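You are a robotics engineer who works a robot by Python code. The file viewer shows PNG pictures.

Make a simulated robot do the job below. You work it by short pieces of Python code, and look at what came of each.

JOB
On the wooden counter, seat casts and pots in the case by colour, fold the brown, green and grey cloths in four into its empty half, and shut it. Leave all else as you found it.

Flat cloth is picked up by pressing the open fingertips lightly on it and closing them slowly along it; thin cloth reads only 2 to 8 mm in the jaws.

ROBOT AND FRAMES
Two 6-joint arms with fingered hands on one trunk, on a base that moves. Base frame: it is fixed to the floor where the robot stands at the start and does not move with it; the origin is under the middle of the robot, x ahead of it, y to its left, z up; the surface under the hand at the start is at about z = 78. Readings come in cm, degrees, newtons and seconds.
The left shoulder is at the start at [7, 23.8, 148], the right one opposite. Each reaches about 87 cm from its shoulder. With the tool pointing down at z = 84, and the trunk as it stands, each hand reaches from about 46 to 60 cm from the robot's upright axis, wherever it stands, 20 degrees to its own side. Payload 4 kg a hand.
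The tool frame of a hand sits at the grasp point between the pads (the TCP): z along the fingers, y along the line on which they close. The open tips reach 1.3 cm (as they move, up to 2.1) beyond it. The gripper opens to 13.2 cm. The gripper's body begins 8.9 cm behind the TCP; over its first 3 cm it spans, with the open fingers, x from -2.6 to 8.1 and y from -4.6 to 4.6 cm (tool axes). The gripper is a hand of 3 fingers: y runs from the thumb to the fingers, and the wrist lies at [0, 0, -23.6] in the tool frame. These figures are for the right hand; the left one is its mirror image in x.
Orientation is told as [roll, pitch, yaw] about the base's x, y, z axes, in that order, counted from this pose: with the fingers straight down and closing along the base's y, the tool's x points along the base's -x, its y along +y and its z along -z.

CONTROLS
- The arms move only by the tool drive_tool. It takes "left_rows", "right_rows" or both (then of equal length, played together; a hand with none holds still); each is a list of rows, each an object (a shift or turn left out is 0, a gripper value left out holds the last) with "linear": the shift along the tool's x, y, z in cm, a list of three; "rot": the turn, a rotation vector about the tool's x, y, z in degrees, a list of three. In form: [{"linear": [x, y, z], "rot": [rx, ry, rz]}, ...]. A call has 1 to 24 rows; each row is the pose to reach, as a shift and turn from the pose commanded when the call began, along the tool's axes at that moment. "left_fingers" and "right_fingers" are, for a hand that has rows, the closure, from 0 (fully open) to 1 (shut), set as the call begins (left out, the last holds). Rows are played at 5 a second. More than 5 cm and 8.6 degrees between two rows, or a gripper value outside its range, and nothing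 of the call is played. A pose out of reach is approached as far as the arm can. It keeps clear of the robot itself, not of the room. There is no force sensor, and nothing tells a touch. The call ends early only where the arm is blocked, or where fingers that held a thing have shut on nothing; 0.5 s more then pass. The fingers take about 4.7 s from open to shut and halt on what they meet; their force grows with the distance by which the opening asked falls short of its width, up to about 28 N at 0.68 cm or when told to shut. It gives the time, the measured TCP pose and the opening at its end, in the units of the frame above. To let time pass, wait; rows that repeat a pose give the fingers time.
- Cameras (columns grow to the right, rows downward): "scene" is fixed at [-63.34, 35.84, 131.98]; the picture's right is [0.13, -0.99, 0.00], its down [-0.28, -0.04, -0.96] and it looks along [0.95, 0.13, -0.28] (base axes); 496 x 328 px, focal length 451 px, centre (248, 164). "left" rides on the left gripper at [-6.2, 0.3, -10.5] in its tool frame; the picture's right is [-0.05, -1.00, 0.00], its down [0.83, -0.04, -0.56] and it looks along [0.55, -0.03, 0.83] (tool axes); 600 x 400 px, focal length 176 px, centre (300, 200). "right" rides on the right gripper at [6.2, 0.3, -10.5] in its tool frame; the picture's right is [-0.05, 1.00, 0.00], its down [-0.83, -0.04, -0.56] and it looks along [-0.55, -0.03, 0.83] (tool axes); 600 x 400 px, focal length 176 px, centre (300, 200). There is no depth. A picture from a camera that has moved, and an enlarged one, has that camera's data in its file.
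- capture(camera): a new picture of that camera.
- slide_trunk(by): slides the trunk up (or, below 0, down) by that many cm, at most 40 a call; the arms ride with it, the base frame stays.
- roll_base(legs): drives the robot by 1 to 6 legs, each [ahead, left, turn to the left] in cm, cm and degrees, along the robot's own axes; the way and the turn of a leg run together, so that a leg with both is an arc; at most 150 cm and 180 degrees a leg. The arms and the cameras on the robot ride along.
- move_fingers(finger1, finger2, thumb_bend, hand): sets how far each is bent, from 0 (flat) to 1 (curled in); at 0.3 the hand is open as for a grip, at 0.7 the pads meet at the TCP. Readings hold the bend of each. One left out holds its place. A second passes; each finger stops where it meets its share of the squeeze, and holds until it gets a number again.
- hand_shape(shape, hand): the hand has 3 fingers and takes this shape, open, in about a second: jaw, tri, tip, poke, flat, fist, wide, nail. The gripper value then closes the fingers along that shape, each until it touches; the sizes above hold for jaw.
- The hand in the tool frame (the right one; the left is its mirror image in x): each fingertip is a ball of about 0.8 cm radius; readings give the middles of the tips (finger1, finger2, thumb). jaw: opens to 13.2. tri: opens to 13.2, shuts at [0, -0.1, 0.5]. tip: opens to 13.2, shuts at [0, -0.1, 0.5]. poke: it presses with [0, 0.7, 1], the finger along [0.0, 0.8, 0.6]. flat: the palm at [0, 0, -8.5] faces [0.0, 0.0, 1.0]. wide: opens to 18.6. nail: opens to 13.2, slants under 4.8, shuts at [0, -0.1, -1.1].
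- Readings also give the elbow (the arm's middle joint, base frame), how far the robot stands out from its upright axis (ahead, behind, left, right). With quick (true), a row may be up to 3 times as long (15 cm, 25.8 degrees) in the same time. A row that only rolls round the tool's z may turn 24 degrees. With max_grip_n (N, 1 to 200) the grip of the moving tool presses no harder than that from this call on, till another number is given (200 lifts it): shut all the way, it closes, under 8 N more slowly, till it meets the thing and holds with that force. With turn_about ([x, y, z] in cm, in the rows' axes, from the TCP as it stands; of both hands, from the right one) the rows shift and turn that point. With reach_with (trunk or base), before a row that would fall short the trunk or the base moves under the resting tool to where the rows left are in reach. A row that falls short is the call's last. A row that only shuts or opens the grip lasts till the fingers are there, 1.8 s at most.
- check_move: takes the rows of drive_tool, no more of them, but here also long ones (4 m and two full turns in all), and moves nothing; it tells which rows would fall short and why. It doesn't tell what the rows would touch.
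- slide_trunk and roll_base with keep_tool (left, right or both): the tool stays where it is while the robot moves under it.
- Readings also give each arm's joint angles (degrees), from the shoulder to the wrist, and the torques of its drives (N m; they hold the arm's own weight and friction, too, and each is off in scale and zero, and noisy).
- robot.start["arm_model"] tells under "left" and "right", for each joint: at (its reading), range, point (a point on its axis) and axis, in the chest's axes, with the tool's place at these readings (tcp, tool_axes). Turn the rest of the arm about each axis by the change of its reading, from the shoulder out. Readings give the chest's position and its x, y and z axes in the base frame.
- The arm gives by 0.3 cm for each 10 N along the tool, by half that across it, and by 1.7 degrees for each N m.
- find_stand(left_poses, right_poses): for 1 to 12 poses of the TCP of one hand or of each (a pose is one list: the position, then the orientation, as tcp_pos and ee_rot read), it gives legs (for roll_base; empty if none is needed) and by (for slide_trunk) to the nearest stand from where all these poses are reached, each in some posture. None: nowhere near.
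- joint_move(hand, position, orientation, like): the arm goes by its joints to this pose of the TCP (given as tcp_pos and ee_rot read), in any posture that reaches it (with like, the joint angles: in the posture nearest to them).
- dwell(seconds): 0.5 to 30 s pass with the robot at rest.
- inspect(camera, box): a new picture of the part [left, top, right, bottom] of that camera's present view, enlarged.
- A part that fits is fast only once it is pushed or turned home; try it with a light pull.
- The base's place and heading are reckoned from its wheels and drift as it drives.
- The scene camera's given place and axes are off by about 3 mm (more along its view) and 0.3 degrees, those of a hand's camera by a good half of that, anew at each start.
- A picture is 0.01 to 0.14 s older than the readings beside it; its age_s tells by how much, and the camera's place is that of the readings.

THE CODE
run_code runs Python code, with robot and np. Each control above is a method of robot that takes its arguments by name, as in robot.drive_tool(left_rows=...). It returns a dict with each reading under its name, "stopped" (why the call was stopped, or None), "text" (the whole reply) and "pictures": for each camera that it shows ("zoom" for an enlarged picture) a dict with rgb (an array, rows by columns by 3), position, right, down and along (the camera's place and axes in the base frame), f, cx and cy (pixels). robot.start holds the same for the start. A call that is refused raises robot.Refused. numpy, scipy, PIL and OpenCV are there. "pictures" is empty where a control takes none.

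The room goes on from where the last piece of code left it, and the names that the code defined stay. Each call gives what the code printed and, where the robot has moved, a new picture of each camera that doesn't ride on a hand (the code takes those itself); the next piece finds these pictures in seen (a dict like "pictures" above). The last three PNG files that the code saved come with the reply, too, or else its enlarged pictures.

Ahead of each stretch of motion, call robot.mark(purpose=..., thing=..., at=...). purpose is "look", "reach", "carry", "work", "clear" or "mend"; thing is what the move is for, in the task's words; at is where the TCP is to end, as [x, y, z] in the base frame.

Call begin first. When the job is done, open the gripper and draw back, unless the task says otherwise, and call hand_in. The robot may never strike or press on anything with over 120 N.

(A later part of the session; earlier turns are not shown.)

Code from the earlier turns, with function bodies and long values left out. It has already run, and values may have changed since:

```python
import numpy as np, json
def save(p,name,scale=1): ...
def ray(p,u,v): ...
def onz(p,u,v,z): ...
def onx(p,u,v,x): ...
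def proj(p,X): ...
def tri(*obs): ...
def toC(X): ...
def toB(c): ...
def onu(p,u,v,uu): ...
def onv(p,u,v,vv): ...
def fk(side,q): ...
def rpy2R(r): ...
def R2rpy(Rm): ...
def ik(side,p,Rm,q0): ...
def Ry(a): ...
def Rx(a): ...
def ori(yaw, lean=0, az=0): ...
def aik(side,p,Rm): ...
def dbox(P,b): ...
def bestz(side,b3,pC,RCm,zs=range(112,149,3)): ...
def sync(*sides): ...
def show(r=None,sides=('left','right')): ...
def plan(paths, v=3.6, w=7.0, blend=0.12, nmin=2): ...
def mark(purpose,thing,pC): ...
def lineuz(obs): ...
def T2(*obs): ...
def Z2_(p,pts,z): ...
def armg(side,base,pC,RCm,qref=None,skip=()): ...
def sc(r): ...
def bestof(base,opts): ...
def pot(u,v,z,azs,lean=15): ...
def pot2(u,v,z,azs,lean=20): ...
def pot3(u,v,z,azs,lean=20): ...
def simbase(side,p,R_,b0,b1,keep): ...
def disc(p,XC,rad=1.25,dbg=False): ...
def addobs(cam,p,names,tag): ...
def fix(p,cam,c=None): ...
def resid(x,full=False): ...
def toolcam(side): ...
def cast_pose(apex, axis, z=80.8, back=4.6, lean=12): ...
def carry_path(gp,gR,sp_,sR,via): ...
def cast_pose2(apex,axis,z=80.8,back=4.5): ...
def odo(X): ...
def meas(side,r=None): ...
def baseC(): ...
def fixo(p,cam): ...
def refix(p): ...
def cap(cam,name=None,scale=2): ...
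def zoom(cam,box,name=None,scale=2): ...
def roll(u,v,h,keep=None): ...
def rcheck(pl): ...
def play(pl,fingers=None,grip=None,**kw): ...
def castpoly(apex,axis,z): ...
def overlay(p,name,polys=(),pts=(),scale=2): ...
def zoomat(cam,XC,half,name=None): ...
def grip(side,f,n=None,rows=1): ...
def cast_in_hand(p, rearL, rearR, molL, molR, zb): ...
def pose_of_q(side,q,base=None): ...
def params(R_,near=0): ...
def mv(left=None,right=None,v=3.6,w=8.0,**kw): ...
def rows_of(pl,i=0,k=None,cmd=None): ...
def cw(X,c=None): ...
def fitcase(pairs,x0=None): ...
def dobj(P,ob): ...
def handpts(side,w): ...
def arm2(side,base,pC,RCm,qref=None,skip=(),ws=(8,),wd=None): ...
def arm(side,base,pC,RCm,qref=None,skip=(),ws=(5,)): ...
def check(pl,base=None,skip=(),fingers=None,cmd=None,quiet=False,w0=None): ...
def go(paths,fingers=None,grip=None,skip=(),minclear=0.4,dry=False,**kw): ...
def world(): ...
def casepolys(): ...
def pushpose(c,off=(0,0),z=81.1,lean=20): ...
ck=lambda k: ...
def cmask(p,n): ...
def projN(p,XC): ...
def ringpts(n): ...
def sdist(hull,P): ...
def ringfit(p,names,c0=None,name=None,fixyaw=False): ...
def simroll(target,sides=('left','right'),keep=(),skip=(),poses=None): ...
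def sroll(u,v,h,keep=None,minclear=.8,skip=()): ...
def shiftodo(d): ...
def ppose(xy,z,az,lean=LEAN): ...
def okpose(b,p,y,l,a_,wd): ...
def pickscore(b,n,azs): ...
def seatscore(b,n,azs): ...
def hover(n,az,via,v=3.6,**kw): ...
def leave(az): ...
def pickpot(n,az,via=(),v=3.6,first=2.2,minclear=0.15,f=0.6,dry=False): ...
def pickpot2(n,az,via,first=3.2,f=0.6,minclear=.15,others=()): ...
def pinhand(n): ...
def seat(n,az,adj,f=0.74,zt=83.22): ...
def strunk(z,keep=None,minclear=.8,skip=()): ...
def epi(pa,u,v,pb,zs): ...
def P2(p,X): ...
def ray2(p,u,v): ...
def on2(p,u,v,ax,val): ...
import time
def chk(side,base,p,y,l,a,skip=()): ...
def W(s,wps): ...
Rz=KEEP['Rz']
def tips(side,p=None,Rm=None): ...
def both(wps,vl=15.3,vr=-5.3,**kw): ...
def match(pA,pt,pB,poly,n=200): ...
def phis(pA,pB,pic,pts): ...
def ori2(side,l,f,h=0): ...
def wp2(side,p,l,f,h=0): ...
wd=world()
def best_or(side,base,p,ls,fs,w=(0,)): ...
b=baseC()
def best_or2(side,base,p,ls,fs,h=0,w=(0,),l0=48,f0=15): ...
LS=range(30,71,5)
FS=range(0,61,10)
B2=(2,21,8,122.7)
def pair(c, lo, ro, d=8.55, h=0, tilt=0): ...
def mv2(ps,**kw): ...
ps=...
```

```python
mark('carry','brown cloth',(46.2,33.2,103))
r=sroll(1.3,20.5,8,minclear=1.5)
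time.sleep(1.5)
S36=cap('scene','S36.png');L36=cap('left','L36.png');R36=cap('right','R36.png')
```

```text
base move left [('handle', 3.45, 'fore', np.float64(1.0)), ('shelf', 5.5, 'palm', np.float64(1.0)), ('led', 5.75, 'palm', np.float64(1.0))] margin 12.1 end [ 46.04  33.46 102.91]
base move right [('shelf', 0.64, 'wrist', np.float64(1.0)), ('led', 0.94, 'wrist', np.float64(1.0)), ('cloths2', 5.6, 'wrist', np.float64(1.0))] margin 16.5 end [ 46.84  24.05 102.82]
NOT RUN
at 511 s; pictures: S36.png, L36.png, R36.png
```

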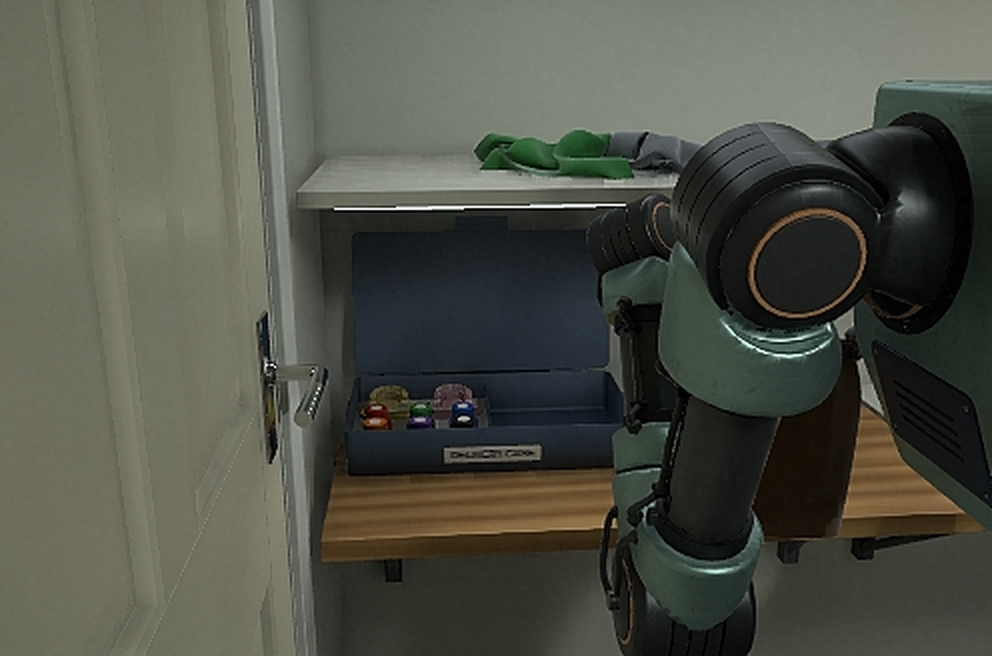

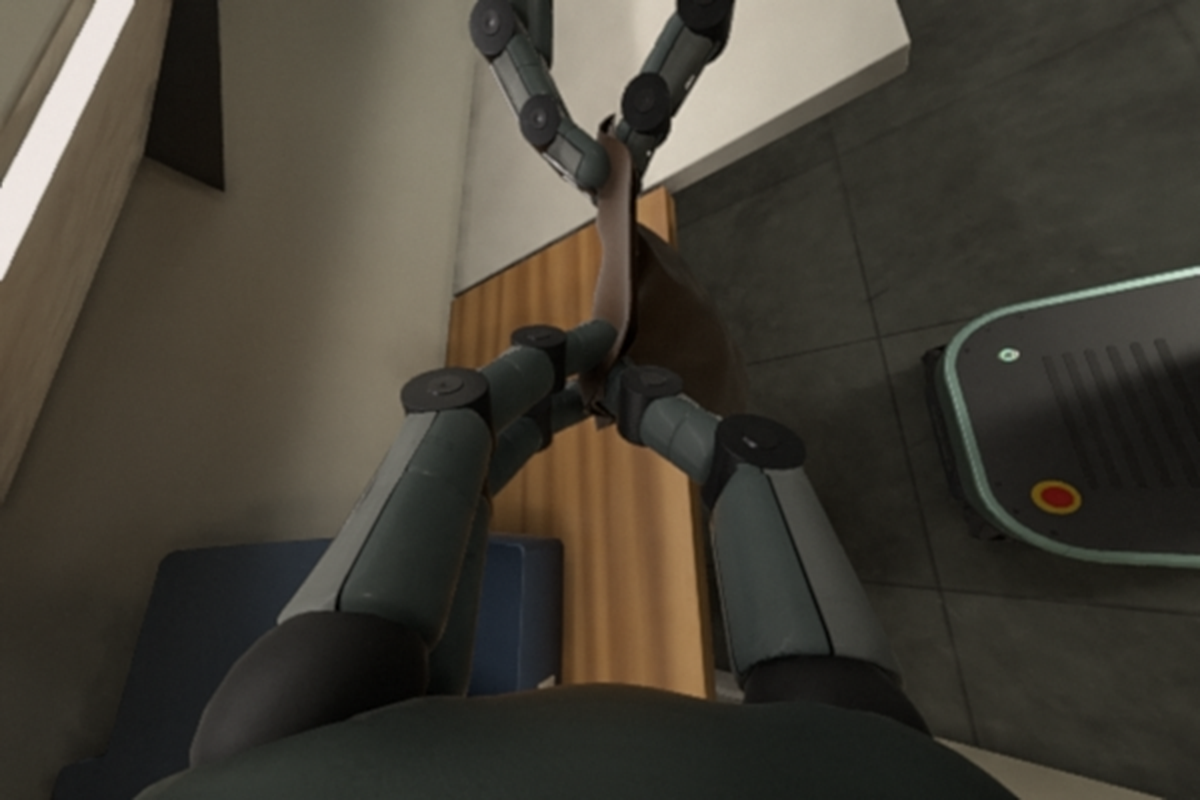

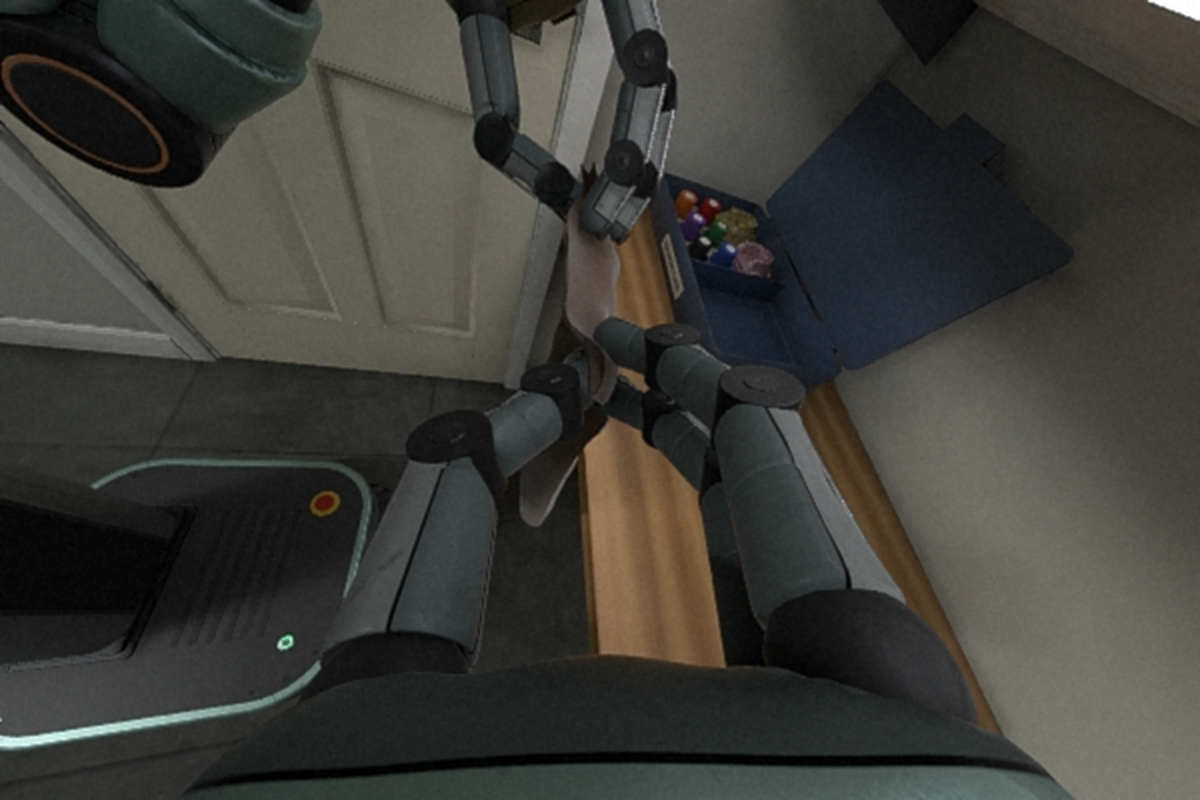

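```python
B2=(-0.5,20.8,7,122.7)
for u,z in [(47,101),(52,98),(56,95),(62,92),(70,90),(76.5,89),(76,91),(72,88.5),(68,86),(65,82.3),(64,83.5)]:
    print(u,z,best_or2('left',B2,(u,35.0,z),LS,FS),best_or2('right',B2,(u,25.8,z),LS,FS))
simroll(B2)
```

```text
47 101 (1.79, (40, 40), 15.7, 'handle', (2.62, 'fore')) (1.76, (70, 10), 11.2, 'led', (2.86, 'wrist'))
52 98 (1.79, (40, 40), 20.3, 'handle', (3.42, 'fore')) (1.81, (65, 10), 13.4, 'led', (3.16, 'wrist'))
56 95 (1.84, (45, 40), 25.7, 'handle', (2.11, 'fore')) (1.91, (55, 10), 11.0, 'led', (2.73, 'wrist'))
62 92 (1.95, (45, 10), 15.9, 'handle', (2.0, 'elbow')) (1.96, (50, 10), 17.9, 'shelf', (4.43, 'wrist'))
70 90 (1.9, (40, 20), 11.0, 'led', (3.52, 'fore')) (1.96, (50, 10), 19.0, 'led', (5.14, 'fore'))
76.5 89 (1.22, (30, 40), 11.0, 'lid', (1.52, 'f0')) (1.15, (30, 30), 14.0, 'lid', (1.4, 'f0'))
76 91 (1.75, (35, 40), 11.4, 'lid', (2.31, 'f0')) (1.85, (50, 40), 20.2, 'lid', (2.06, 'f0'))
72 88.5 (1.84, (40, 30), 11.4, 'handle', (3.06, 'elbow')) (1.96, (50, 20), 18.0, 'lid', (4.38, 'f2'))
68 86 (1.95, (45, 20), 8.5, 'handle', (2.16, 'elbow')) (1.96, (50, 10), 20.1, 'cright', (2.59, 'f1'))
65 82.3 (0.94, (30, 10), 17.7, 'cfront', (1.15, 'th2')) (1.11, (30, 10), 8.9, 'cfront', (1.31, 'th2'))
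64 83.5 (1.15, (30, 10), 17.5, 'cfront', (1.35, 'th1')) (1.49, (30, 0), 13.2, 'cright', (1.74, 'f1'))
base move left [('handle', 3.53, 'fore', np.float64(1.0)), ('shelf', 6.55, 'palm', np.float64(1.0)), ('led', 6.69, 'f2', np.float64(1.0))] margin 12.1 end [ 44.45  32.97 102.96]
base move right [('shelf', 2.32, 'wrist', np.float64(1.0)), ('led', 2.76, 'wrist', np.float64(1.0)), ('cloths2', 7.41, 'wrist', np.float64(1.0))] margin 16.5 end [ 45.09  23.55 102.87]
at 511 s; pictures: none, as the robot has not moved
```

```python
mark('carry','brown cloth',(44.5,33,103))
r=sroll(-0.5,20.8,7,minclear=1.5)
time.sleep(1.5)
L36=cap('left');R36=cap('right')
overlay(L36,'L36.png',polys=casepolys());overlay(R36,'R36.png',polys=casepolys())
```

```text
base move left [('handle', 3.53, 'fore', np.float64(1.0)), ('shelf', 6.59, 'palm', np.float64(1.0)), ('led', 6.73, 'f2', np.float64(1.0))] margin 12.1 end [ 44.45  32.97 102.91]
base move right [('shelf', 2.35, 'wrist', np.float64(1.0)), ('led', 2.78, 'wrist', np.float64(1.0)), ('cloths2', 7.43, 'wrist', np.float64(1.0))] margin 16.5 end [ 45.09  23.55 102.82]
t 513.6 stopped None base [ -0.5  20.8   7.  122.6]
  left [ 44.47  32.86 102.92] z [ 0.46 -0.7  -0.55] y [0.8  0.04 0.6 ] w 0.0 q [12.4, 1.7, 0.0, 132.4, 51.8, -103.0, 12.3] err [0. 0. 0.]
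  right [ 45.15  23.54 102.8 ] z [ 0.12  0.91 -0.41] y [0.93 0.05 0.37] w 0.0 q [11.4, -0.1, 0.0, 124.8, 63.1, -97.8, 23.2] err [0. 0. 0.]
at 516 s; pictures: scene, L36.png, R36.png
```

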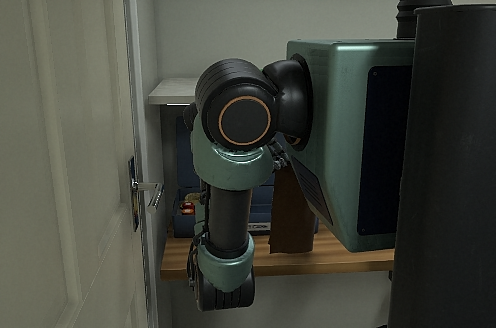

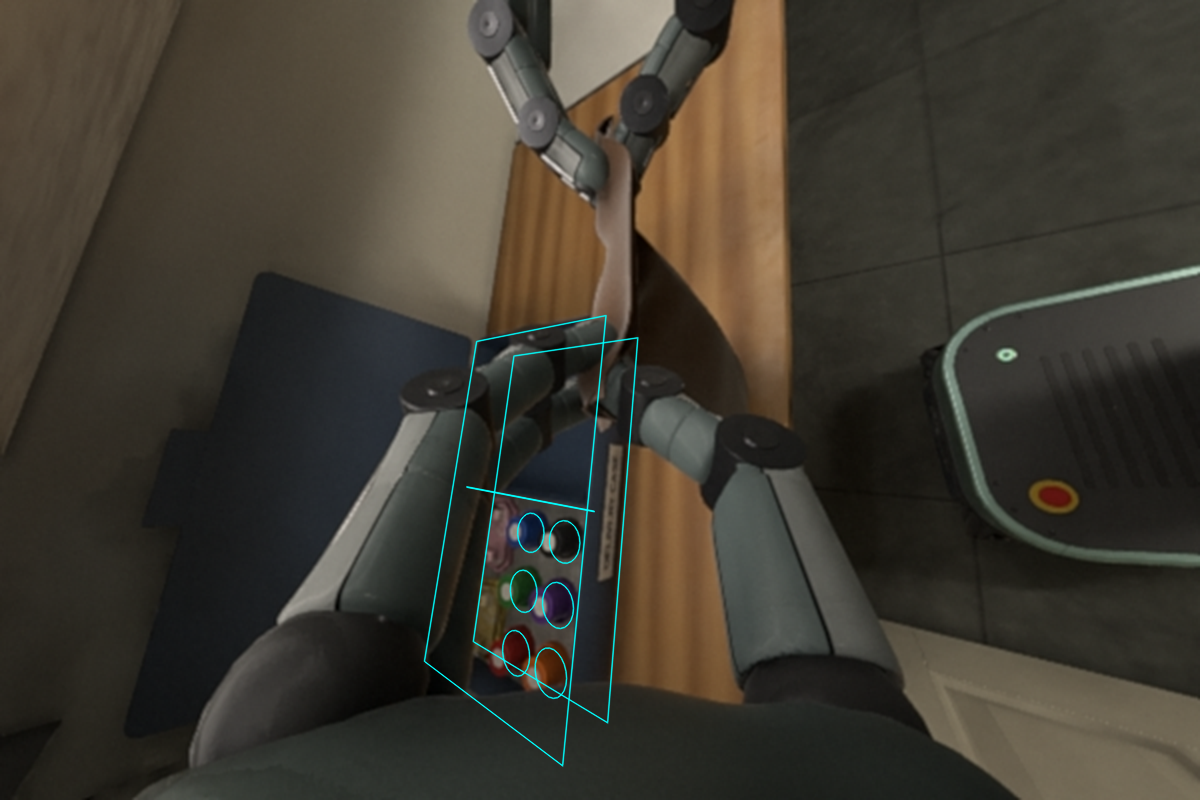

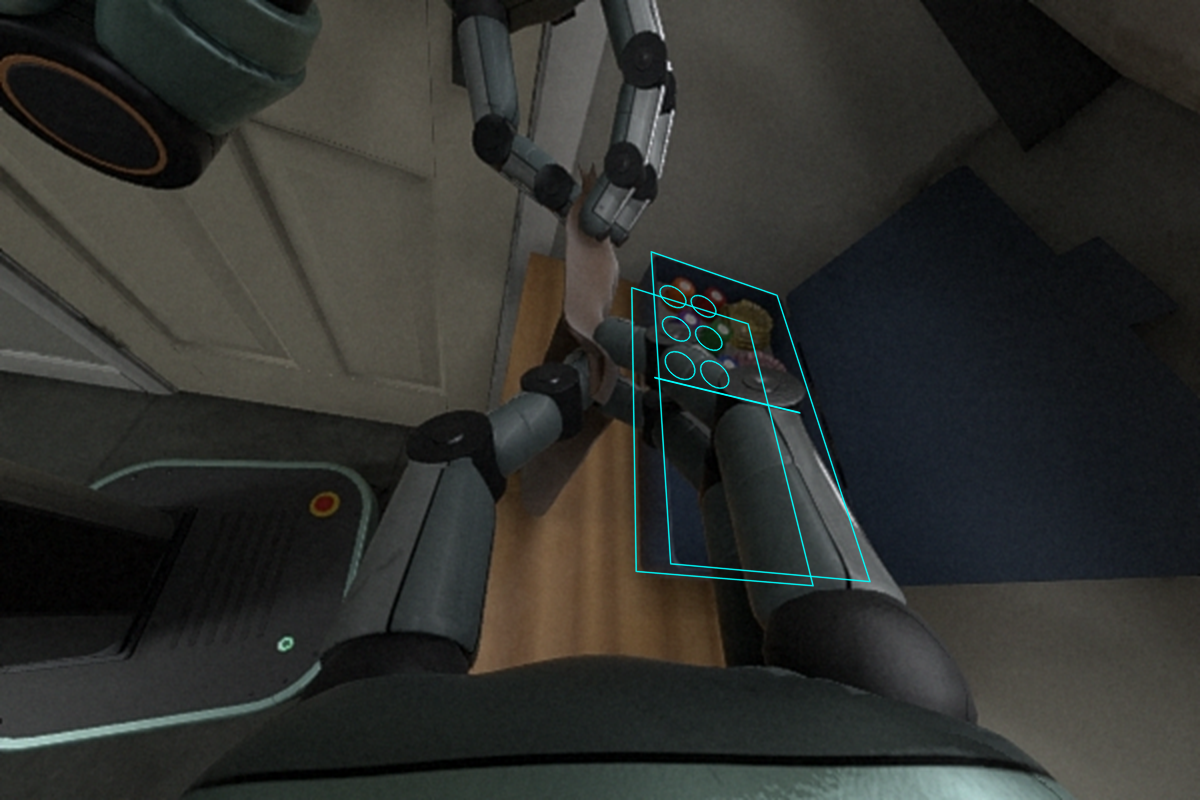

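```python
VC=30.6
mark('carry','brown cloth',(70,35,90))
ps=[pair((47.3,29.5,100.3),(42,38),(67,16),h=1),pair((52,VC,97.3),(41,38),(63,12)),pair((57,VC,94),(42,34),(55,12)),pair((63,VC,91.6),(42,26),(49,15)),pair((70,VC,90),(40,27),(45,20))]
r=mv2(ps,v=2.8,w=7,minclear=1.0)
time.sleep(1)
L37=cap('left','L37.png');R37=cap('right','R37.png');S37=zoom('scene',[200,150,380,280],'S37.png')
```

```text
left 12 rows; [('led', 2.17, 'wrist', 7), ('shelf', 2.42, 'wrist', 6), ('handle', 2.61, 'elbow', 9)] margin (13.1, 1, array([  13.,    3.,    0.,  131.,   52., -102.,   11.])) dq 12 end [ 51.  -2.   0.  47.  42. -80. -17.]
right 12 rows; [('shelf', 2.2, 'wrist', 1), ('led', 2.35, 'wrist', 2)] margin (11.1, 4, array([ 19.,  -4.,   0., 104.,  57., -95.,  21.])) dq 8 end [ 45.  -5.   0.  58.  38. -78.   2.]
t 518.8 stopped None base [ -0.3  20.9   7.  122.6]
  left [69.79 35.25 90.34] z [ 0.35 -0.65 -0.68] y [ 0.89 -0.    0.45] w 0.0 q [50.3, -2.0, 0.0, 49.0, 42.0, -80.4, -16.0] err [-0.01  0.02 -0.04]
  right [69.84 25.98 90.4 ] z [ 0.24  0.71 -0.66] y [0.94 0.   0.34] w 0.0 q [43.9, -5.0, 0.0, 59.7, 38.2, -79.0, 2.1] err [-0.03  0.05  0.03]
at 519 s; pictures: scene, L37.png, R37.png, S37.png
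```

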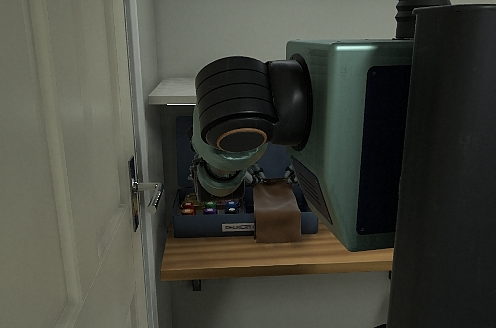

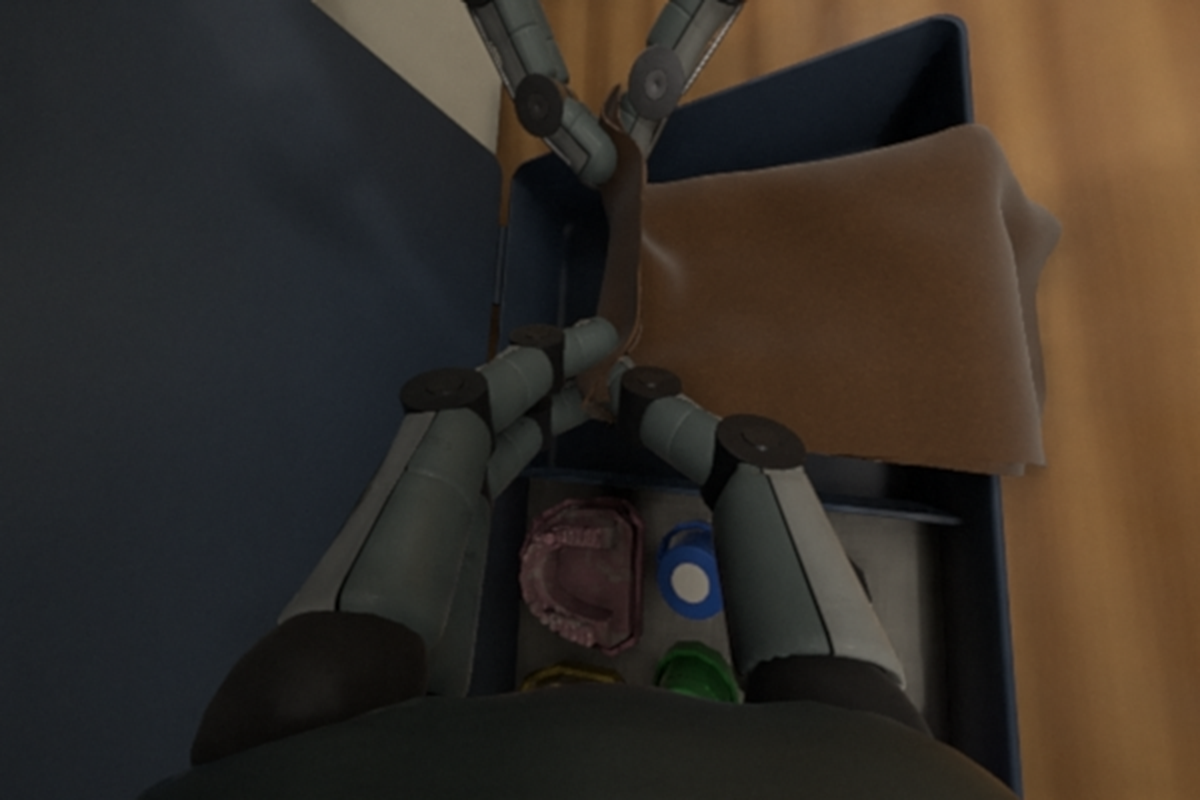

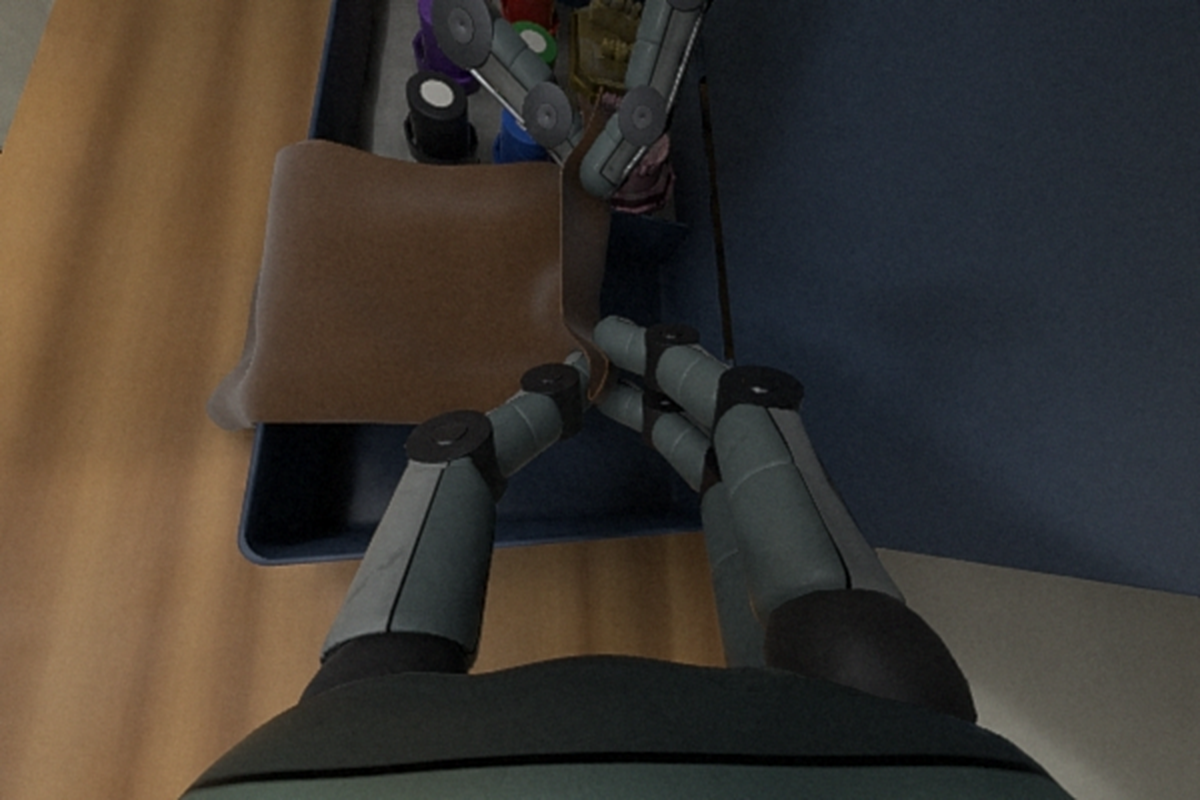

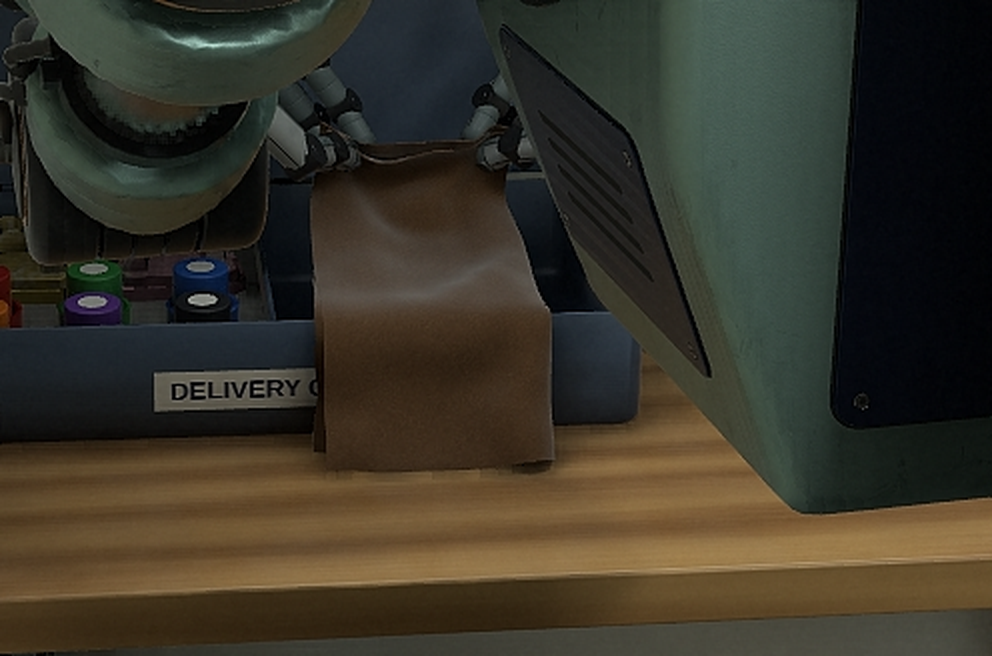

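```python
ps=[pair((73.5,VC,89.8),(36,35),(41,27)),pair((76.6,VC,89.8),(32,42),(36,34))]
r=mv2(ps,v=1.8,w=6,minclear=0.8)
time.sleep(2)
L38=cap('left','L38.png');R38=cap('right','R38.png');S38=zoom('scene',[220,160,340,250],'S38.png')
```

```text
left 5 rows; [('lid', 1.91, 'f0', 5), ('handle', 2.76, 'elbow', 1)] margin (16.9, 5, array([ 54.,  -5.,   0.,  39.,  38., -60., -26.])) dq 6 end [ 54.  -5.   0.  39.  38. -60. -26.]
right 5 rows; [('lid', 1.69, 'f0', 5)] margin (15.5, 5, array([ 50.,  -8.,   0.,  49.,  28., -62.,  -5.])) dq 4 end [ 50.  -8.   0.  49.  28. -62.  -5.]
t 521.5 stopped None base [ -0.3  20.9   7.  122.6]
  left [76.19 35.19 90.05] z [ 0.57 -0.53 -0.63] y [ 0.74 -0.    0.67] w 0.0 q [53.2, -4.7, 0.0, 40.9, 37.4, -60.8, -25.4] err [-0.1   0.03 -0.1 ]
  right [76.39 26.05 90.24] z [ 0.45  0.59 -0.67] y [ 0.83 -0.    0.56] w 0.0 q [49.3, -7.4, 0.0, 49.7, 28.1, -63.3, -5.0] err [0.04 0.05 0.07]
at 522 s; pictures: scene, L38.png, R38.png, S38.png
```

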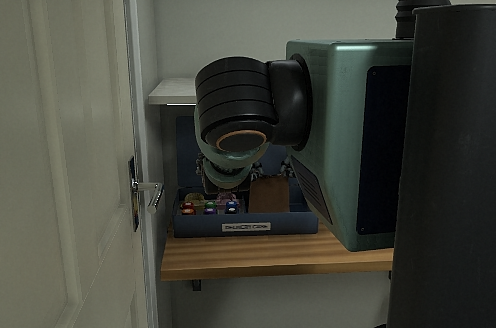

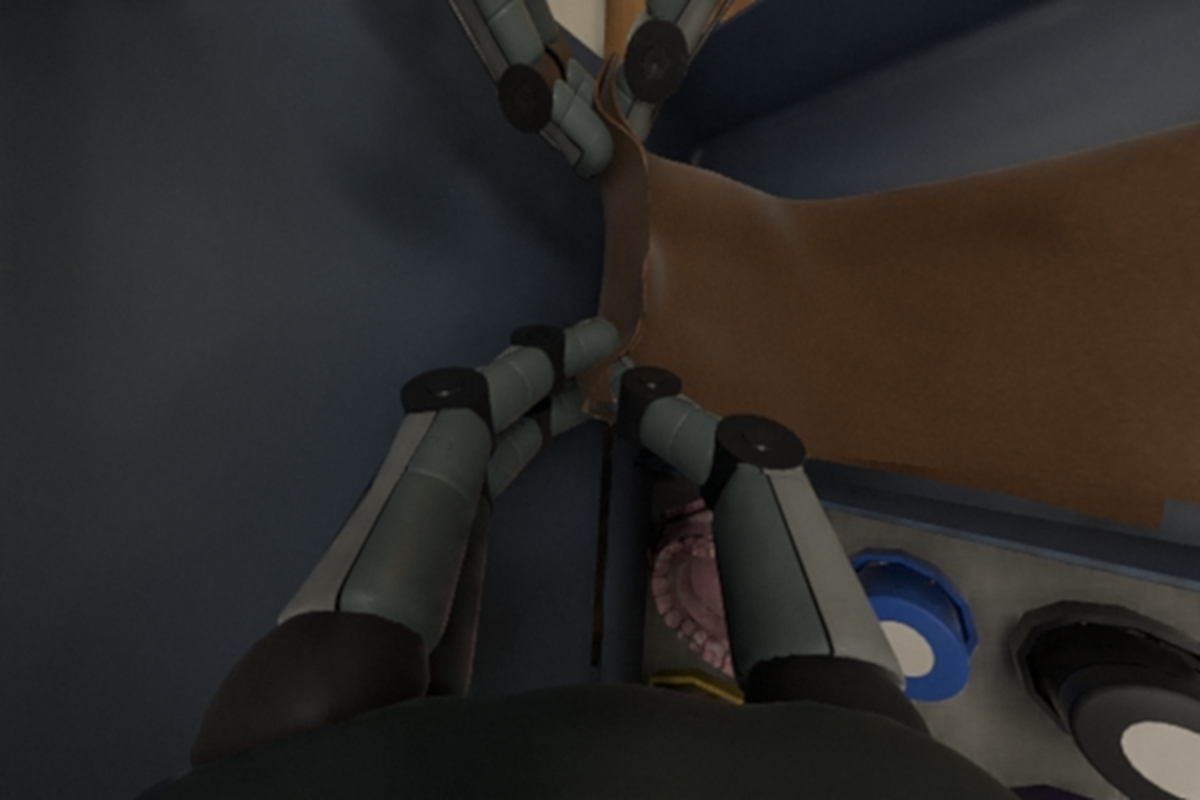

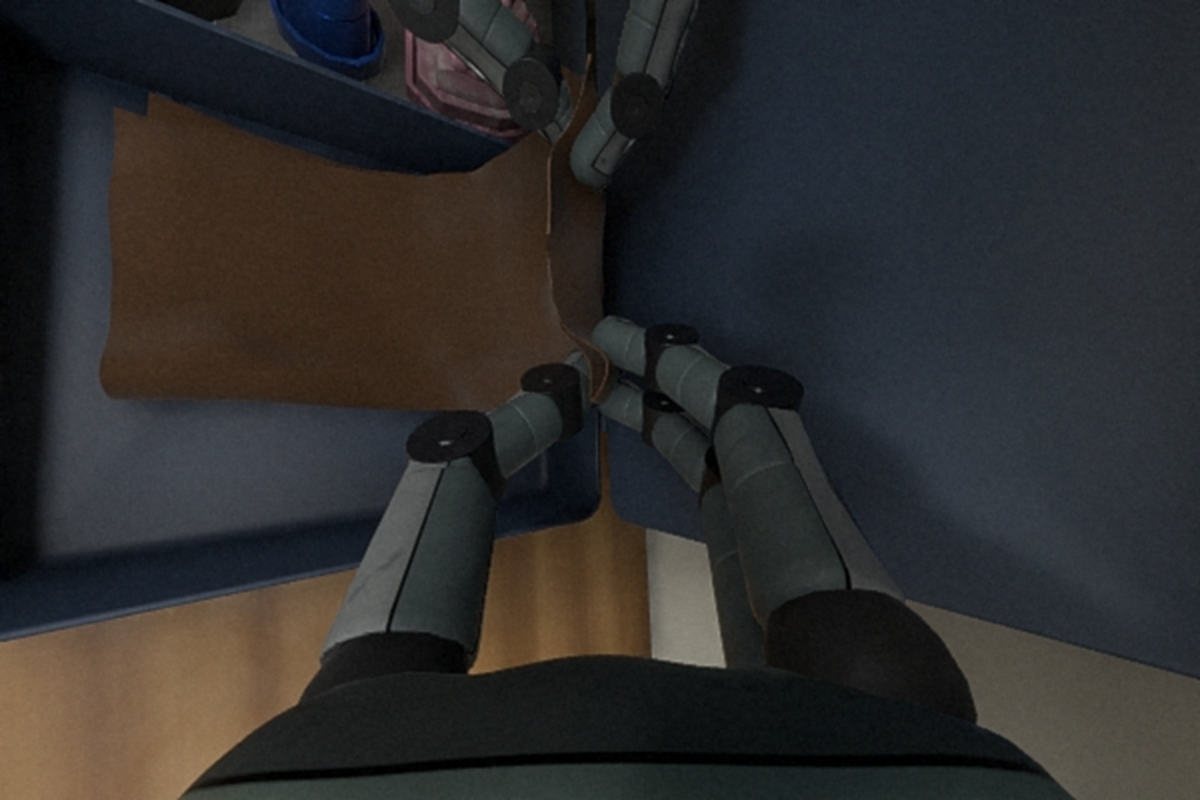

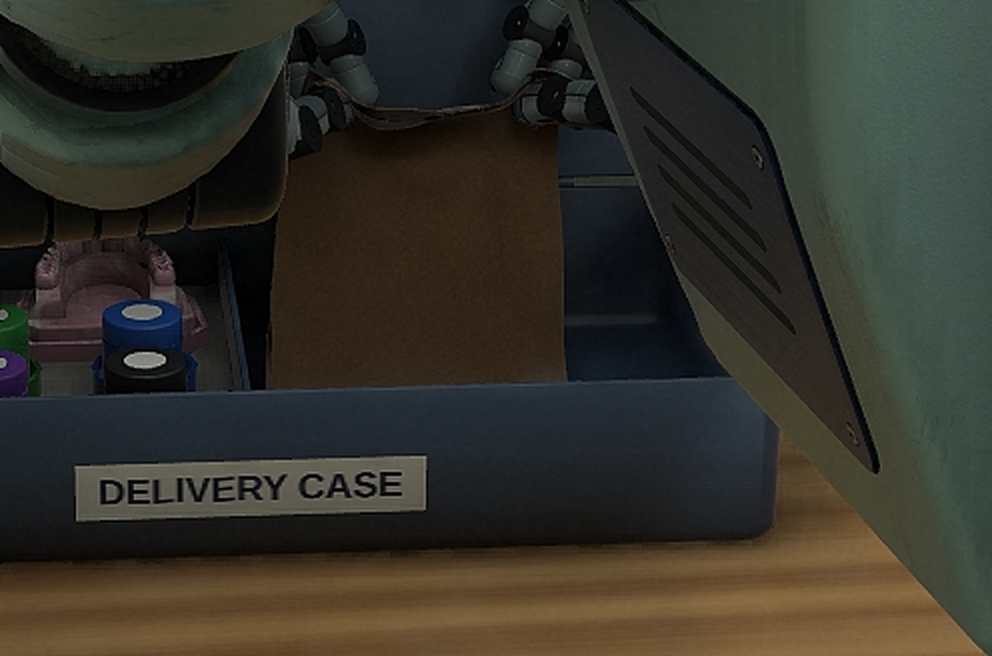

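```python
for nm,(a,b_) in dict(top_left=(114,109),bot_left=(149,93),mid=(108,250),crease=(101,385),rside=(300,403),lside=(330,160)).items():
    print(nm,on2(R38,a,b_,2,78.6).round(2))
print('L bot_left',on2(L38,1160,526,2,78.5).round(2))
print('floor front',on2(R38,45,400,2,78.4).round(2),'floor right',on2(R38,200,535,2,78.4).round(2))
```

```text
top_left [61.17 38.21 78.6 ]
bot_left [62.09 39.32 78.6 ]
mid [61.09 32.35 78.6 ]
crease [60.99 26.97 78.6 ]
rside [66.93 26.17 78.6 ]
lside [68.16 38.6  78.6 ]
L bot_left [61.7  39.22 78.5 ]
floor front [59.61 26.42 78.4 ] floor right [63.61 20.62 78.4 ]
at 522 s; pictures: none, as the robot has not moved
```

```python
ps=[pair((77.2,29.6,92.8),(33,42),(35,35))]
r=mv2(ps,v=1.5,w=6,minclear=0.8)
time.sleep(1)
R39=cap('right','R39.png')
```

```text
left 4 rows; [('lid', 1.82, 'f0', 4)] margin (17.3, 1, array([ 54.,  -5.,   0.,  39.,  38., -60., -26.])) dq 4 end [ 56.  -5.   0.  40.  37. -62. -24.]
right 4 rows; [('lid', 1.62, 'f0', 4), ('shelf', 2.36, 'wrist', 4)] margin (15.5, 1, array([ 49.,  -7.,   0.,  49.,  28., -63.,  -5.])) dq 2 end [ 50.  -7.   0.  53.  26. -66.  -3.]
t 522.7 stopped None base [ -0.3  20.9   7.  122.6]
  left [76.8  34.2  93.08] z [ 0.56 -0.54 -0.62] y [0.74 0.01 0.67] w 0.0 q [55.3, -5.5, 0.0, 41.9, 36.6, -63.0, -23.0] err [-0.09  0.02 -0.06]
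  right [76.9  25.11 93.28] z [ 0.47  0.57 -0.67] y [0.82 0.   0.57] w 0.0 q [50.1, -7.0, 0.0, 54.0, 26.2, -67.0, -2.9] err [-0.04  0.1   0.11]
at 523 s; pictures: scene, R39.png
```

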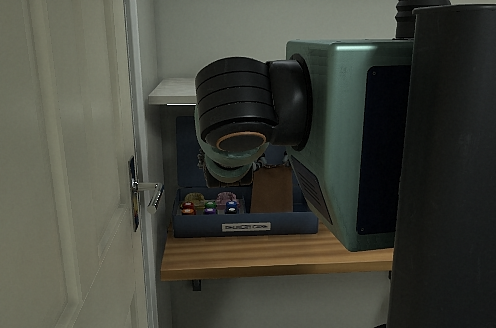

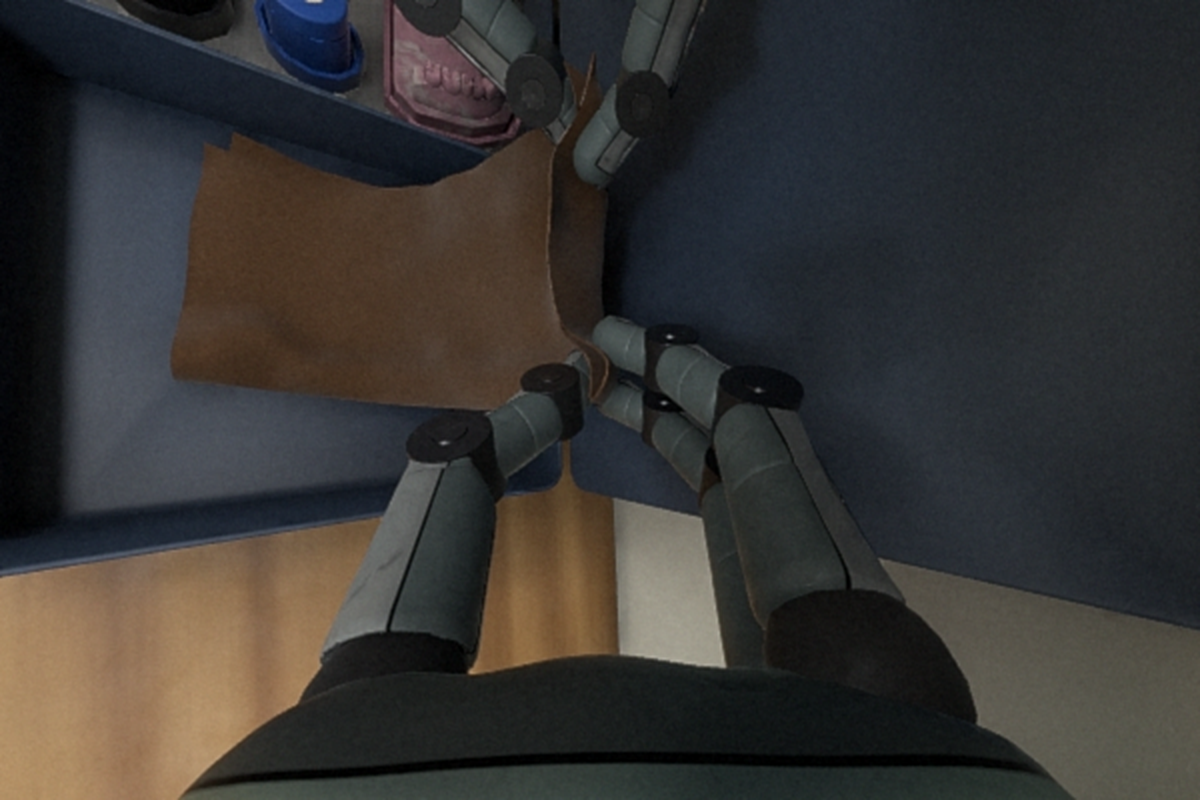

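```python
for nm,(a,b_) in dict(top_left=(205,143),bot_left=(235,132),mid=(188,250),crease=(172,372),rside=(300,394),lside=(340,178)).items():
    print(nm,on2(R39,a,b_,2,78.6).round(2))
ps=[pair((76.6,30.0,88.5),(32,40),(34,30)),pair((73.5,30.6,87.8),(34,34),(38,20)),pair((69.5,31.2,86),(34,22),(38,12)),pair((66.5,31.4,83.5),(31,14),(35,10))]
r=mv2(ps,v=2.0,w=6,minclear=0.6,dry=True)
```

```text
top_left [63.88 38.18 78.6 ]
bot_left [64.95 39.17 78.6 ]
mid [63.27 32.68 78.6 ]
crease [62.72 26.77 78.6 ]
rside [67.31 25.68 78.6 ]
lside [69.28 38.21 78.6 ]
left 10 rows; [('lid', 1.72, 'f0', 2), ('divider', 1.9, 'f0', 10), ('cfront', 2.82, 'th2', 10), ('insert', 2.87, 'f0', 10)] margin (12.8, 3, array([ 55.,  -5.,   0.,  35.,  38., -60., -26.])) dq 6 end [ 49.  -4.   0.  45.  29. -84.  -8.]
right 10 rows; [('lid', 1.52, 'f0', 2), ('shelf', 2.75, 'wrist', 1), ('cright', 2.83, 'f1', 10)] margin (13.4, 10, array([ 43.,  -9.,   0.,  55.,  25., -81.,   9.])) dq 4 end [ 43.  -9.   0.  55.  25. -81.   9.]
at 523 s; pictures: scene
```

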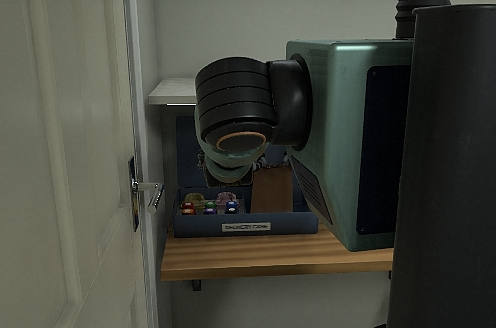

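```python
mark('work','brown cloth',(66.8,36.4,83.8))
ps=[pair((76.6,30.0,88.3),(32,40),(34,30)),pair((73.5,30.8,87.5),(34,34),(38,20),h=-2),pair((69.5,31.6,85.8),(33,22),(40,10),h=-4),pair((66.8,32.1,83.4),(30,14),(38,8),h=-5)]
r=mv2(ps,v=2.0,w=6,minclear=0.6)
time.sleep(1)
L40=cap('left','L40.png');R40=cap('right','R40.png')
```

```text
left 10 rows; [('divider', 1.35, 'f0', 10), ('lid', 1.7, 'f0', 2), ('insert', 2.31, 'f0', 10), ('pot_black', 2.93, 'th1', 10)] margin (11.3, 10, array([ 56.,  -3.,   0.,  33.,  30., -82., -16.])) dq 6 end [ 56.  -3.   0.  33.  30. -82. -16.]
right 10 rows; [('lid', 1.5, 'f0', 2), ('shelf', 2.76, 'wrist', 1), ('cright', 2.8, 'f1', 10)] margin (12.2, 10, array([ 41., -10.,   0.,  56.,  27., -80.,  14.])) dq 4 end [ 41. -10.   0.  56.  27. -80.  14.]
t 525.3 stopped None base [ -0.3  20.9   7.  122.6]
  left [67.06 36.62 83.78] z [ 0.17 -0.52 -0.84] y [ 0.97 -0.08  0.24] w 0.0 q [55.0, -3.6, 0.0, 35.1, 30.1, -82.6, -15.0] err [-0.02 -0.03 -0.08]
  right [66.32 27.62 83.84] z [ 0.16  0.6  -0.78] y [ 0.99 -0.08  0.14] w 0.0 q [41.1, -9.6, 0.0, 57.0, 27.2, -80.2, 13.8] err [-0.01  0.11  0.01]
at 525 s; pictures: scene, L40.png, R40.png
```

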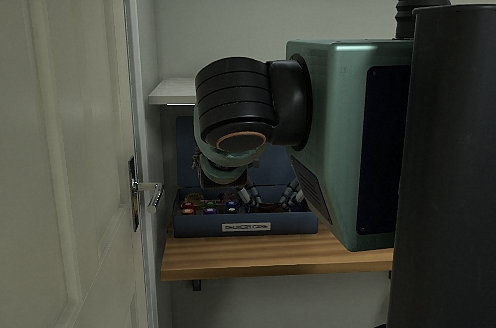

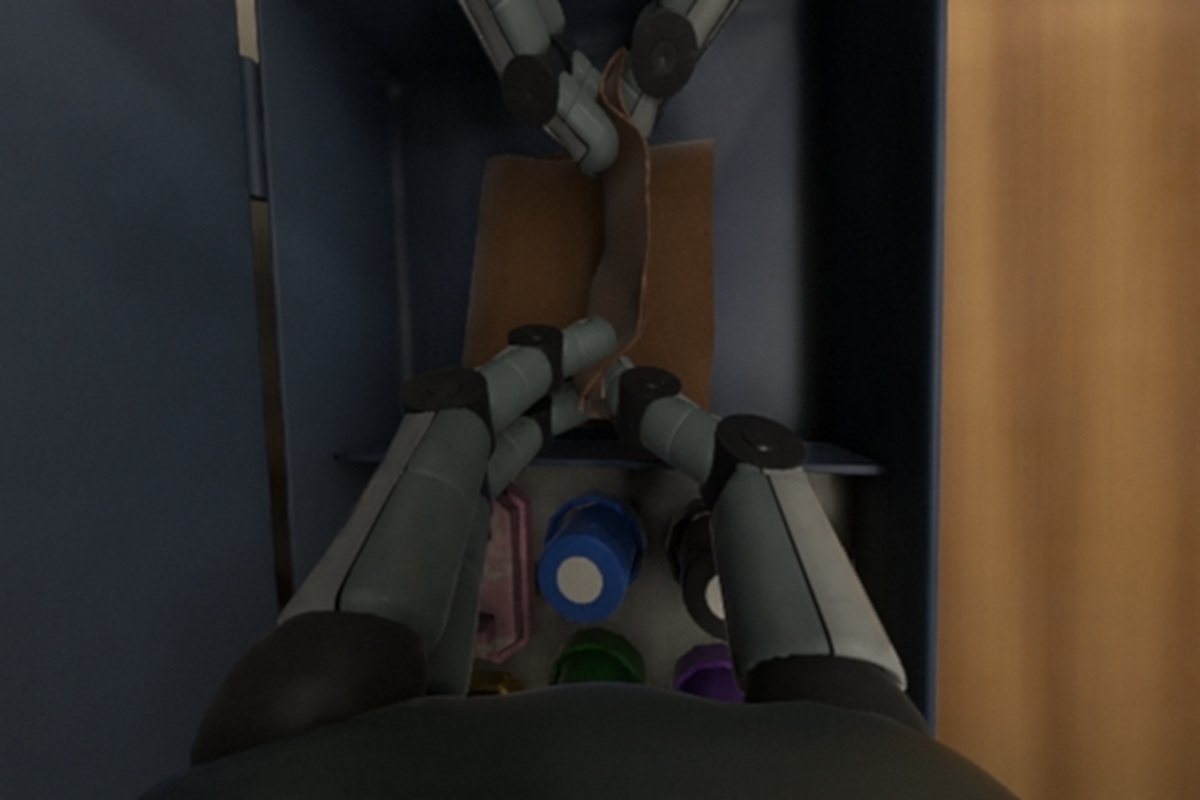

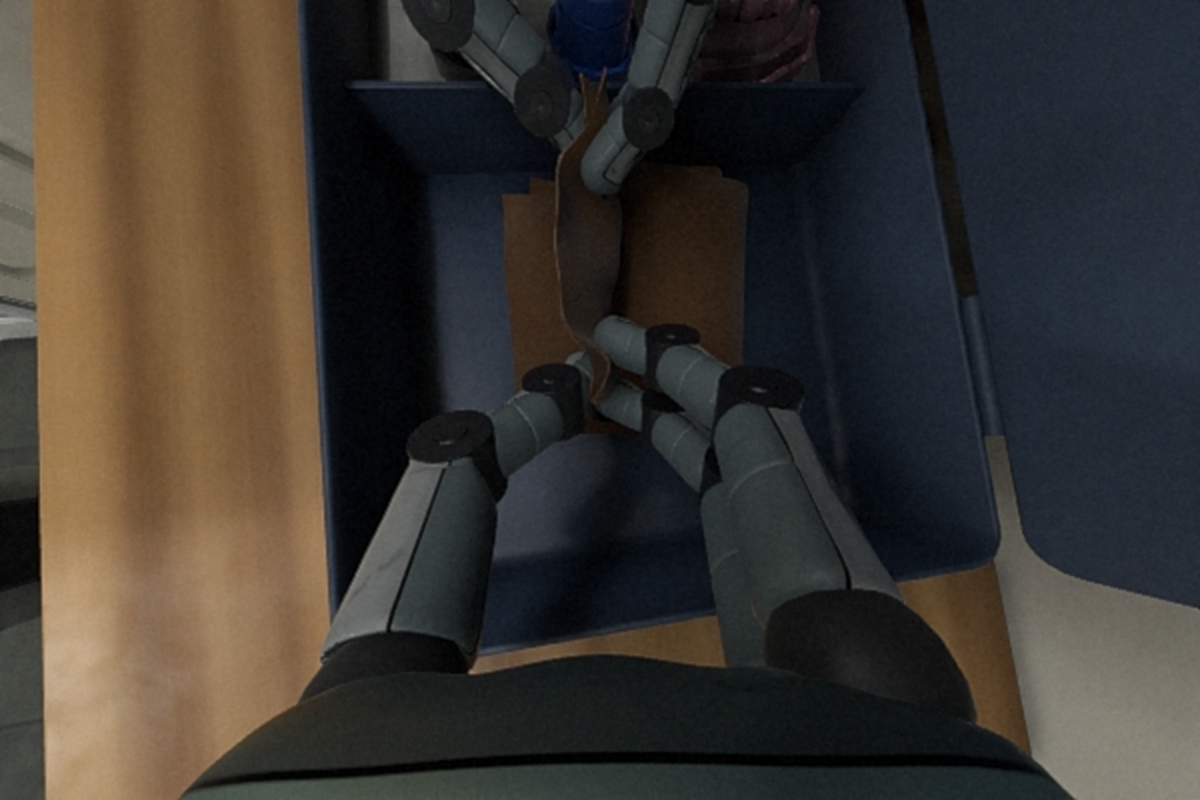

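```python
print('R tail',on2(R40,503,195,2,78.7).round(2),on2(R40,515,385,2,78.7).round(2),'crease',on2(R40,747,190,2,79.3).round(2),on2(R40,742,350,2,79.3).round(2))
print('L tail',on2(L40,714,141,2,79.0).round(2),on2(L40,712,400,2,78.7).round(2),'crease',on2(L40,487,158,2,79.3).round(2),on2(L40,464,360,2,79.3).round(2))
print('divider',on2(R40,350,84,2,83).round(2),on2(R40,862,87,2,83).round(2),on2(L40,340,457,2,83).round(2),on2(L40,880,469,2,83).round(2))
print('front rim',on2(R40,310,200,2,84.75).round(2),on2(R40,330,600,2,84.75).round(2),on2(L40,940,200,2,84.75).round(2),on2(L40,932,650,2,84.75).round(2))
for c,lo,ro in [((65.0,32.1,81.3),(28,10),(36,6)),((65.0,32.1,81.8),(28,10),(36,6)),((65.0,31.8,81.0),(25,10),(36,6))]:
    mv2([pair(c,lo,ro,h=-5)],dry=True,minclear=-2,fingers={'left':.88,'right':.88})
```

```text
R tail [63.46 38.13 78.7 ] [63.04 28.59 78.7 ] crease [75.98 37.37 79.3 ] [74.35 29.02 79.3 ]
L tail [62.71 26.58 79.  ] [63.03 37.75 78.7 ] crease [73.26 25.65 79.3 ] [75.12 35.33 79.3 ]
divider [58.83 39.65 83.  ] [79.55 39.29 83.  ] [78.99 39.56 83.  ] [58.48 39.8  83.  ]
front rim [58.27 34.04 84.75] [58.05 22.29 84.75] [58.   32.58 84.75] [58.15 44.21 84.75]
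left 2 rows; [('divider', 0.49, 'f1', 2), ('cfront', 1.12, 'th2', 2), ('insert', 1.44, 'f0', 2), ('cfloor', 1.8, 'f0', 2)] margin (11.5, 1, array([ 55.,  -4.,   0.,  34.,  29., -82., -15.])) dq 2 end [ 54.  -4.   0.  34.  27. -84. -13.]
right 2 rows; [('cfront', 0.44, 'th2', 2), ('cfloor', 1.57, 'f0', 2), ('cright', 1.59, 'f2', 2), ('counter', 1.97, 'f0', 2)] margin (8.9, 2, array([ 39., -11.,   0.,  58.,  24., -81.,  15.])) dq 2 end [ 39. -11.   0.  58.  24. -81.  15.]
left 2 rows; [('divider', 0.76, 'f1', 2), ('cfront', 1.35, 'th2', 2), ('insert', 1.65, 'f0', 2), ('cfloor', 2.3, 'f0', 2)] margin (11.9, 1, array([ 55.,  -4.,   0.,  34.,  29., -83., -15.])) dq 2 end [ 54.  -4.   0.  35.  27. -85. -13.]
right 2 rows; [('cfront', 0.74, 'th2', 2), ('cright', 1.92, 'f2', 2), ('cfloor', 2.07, 'f0', 2), ('counter', 2.47, 'f0', 2)] margin (8.8, 2, array([ 39., -11.,   0.,  58.,  24., -81.,  15.])) dq 2 end [ 39. -11.   0.  58.  24. -81.  15.]
left 2 rows; [('divider', 0.82, 'f1', 2), ('cfront', 1.03, 'th2', 2), ('cfloor', 1.56, 'f0', 2), ('insert', 1.72, 'f0', 2)] margin (12.4, 1, array([ 55.,  -4.,   0.,  34.,  28., -82., -14.])) dq 4 end [ 53.  -6.   0.  37.  23. -84. -11.]
right 2 rows; [('cfront', 0.33, 'th2', 2), ('cright', 1.17, 'f2', 2), ('cfloor', 1.27, 'f0', 2), ('counter', 1.67, 'f0', 2)] margin (9.5, 2, array([ 39., -10.,   0.,  57.,  25., -80.,  15.])) dq 2 end [ 39. -10.   0.  57.  25. -80.  15.]
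at 525 s; pictures: scene
```

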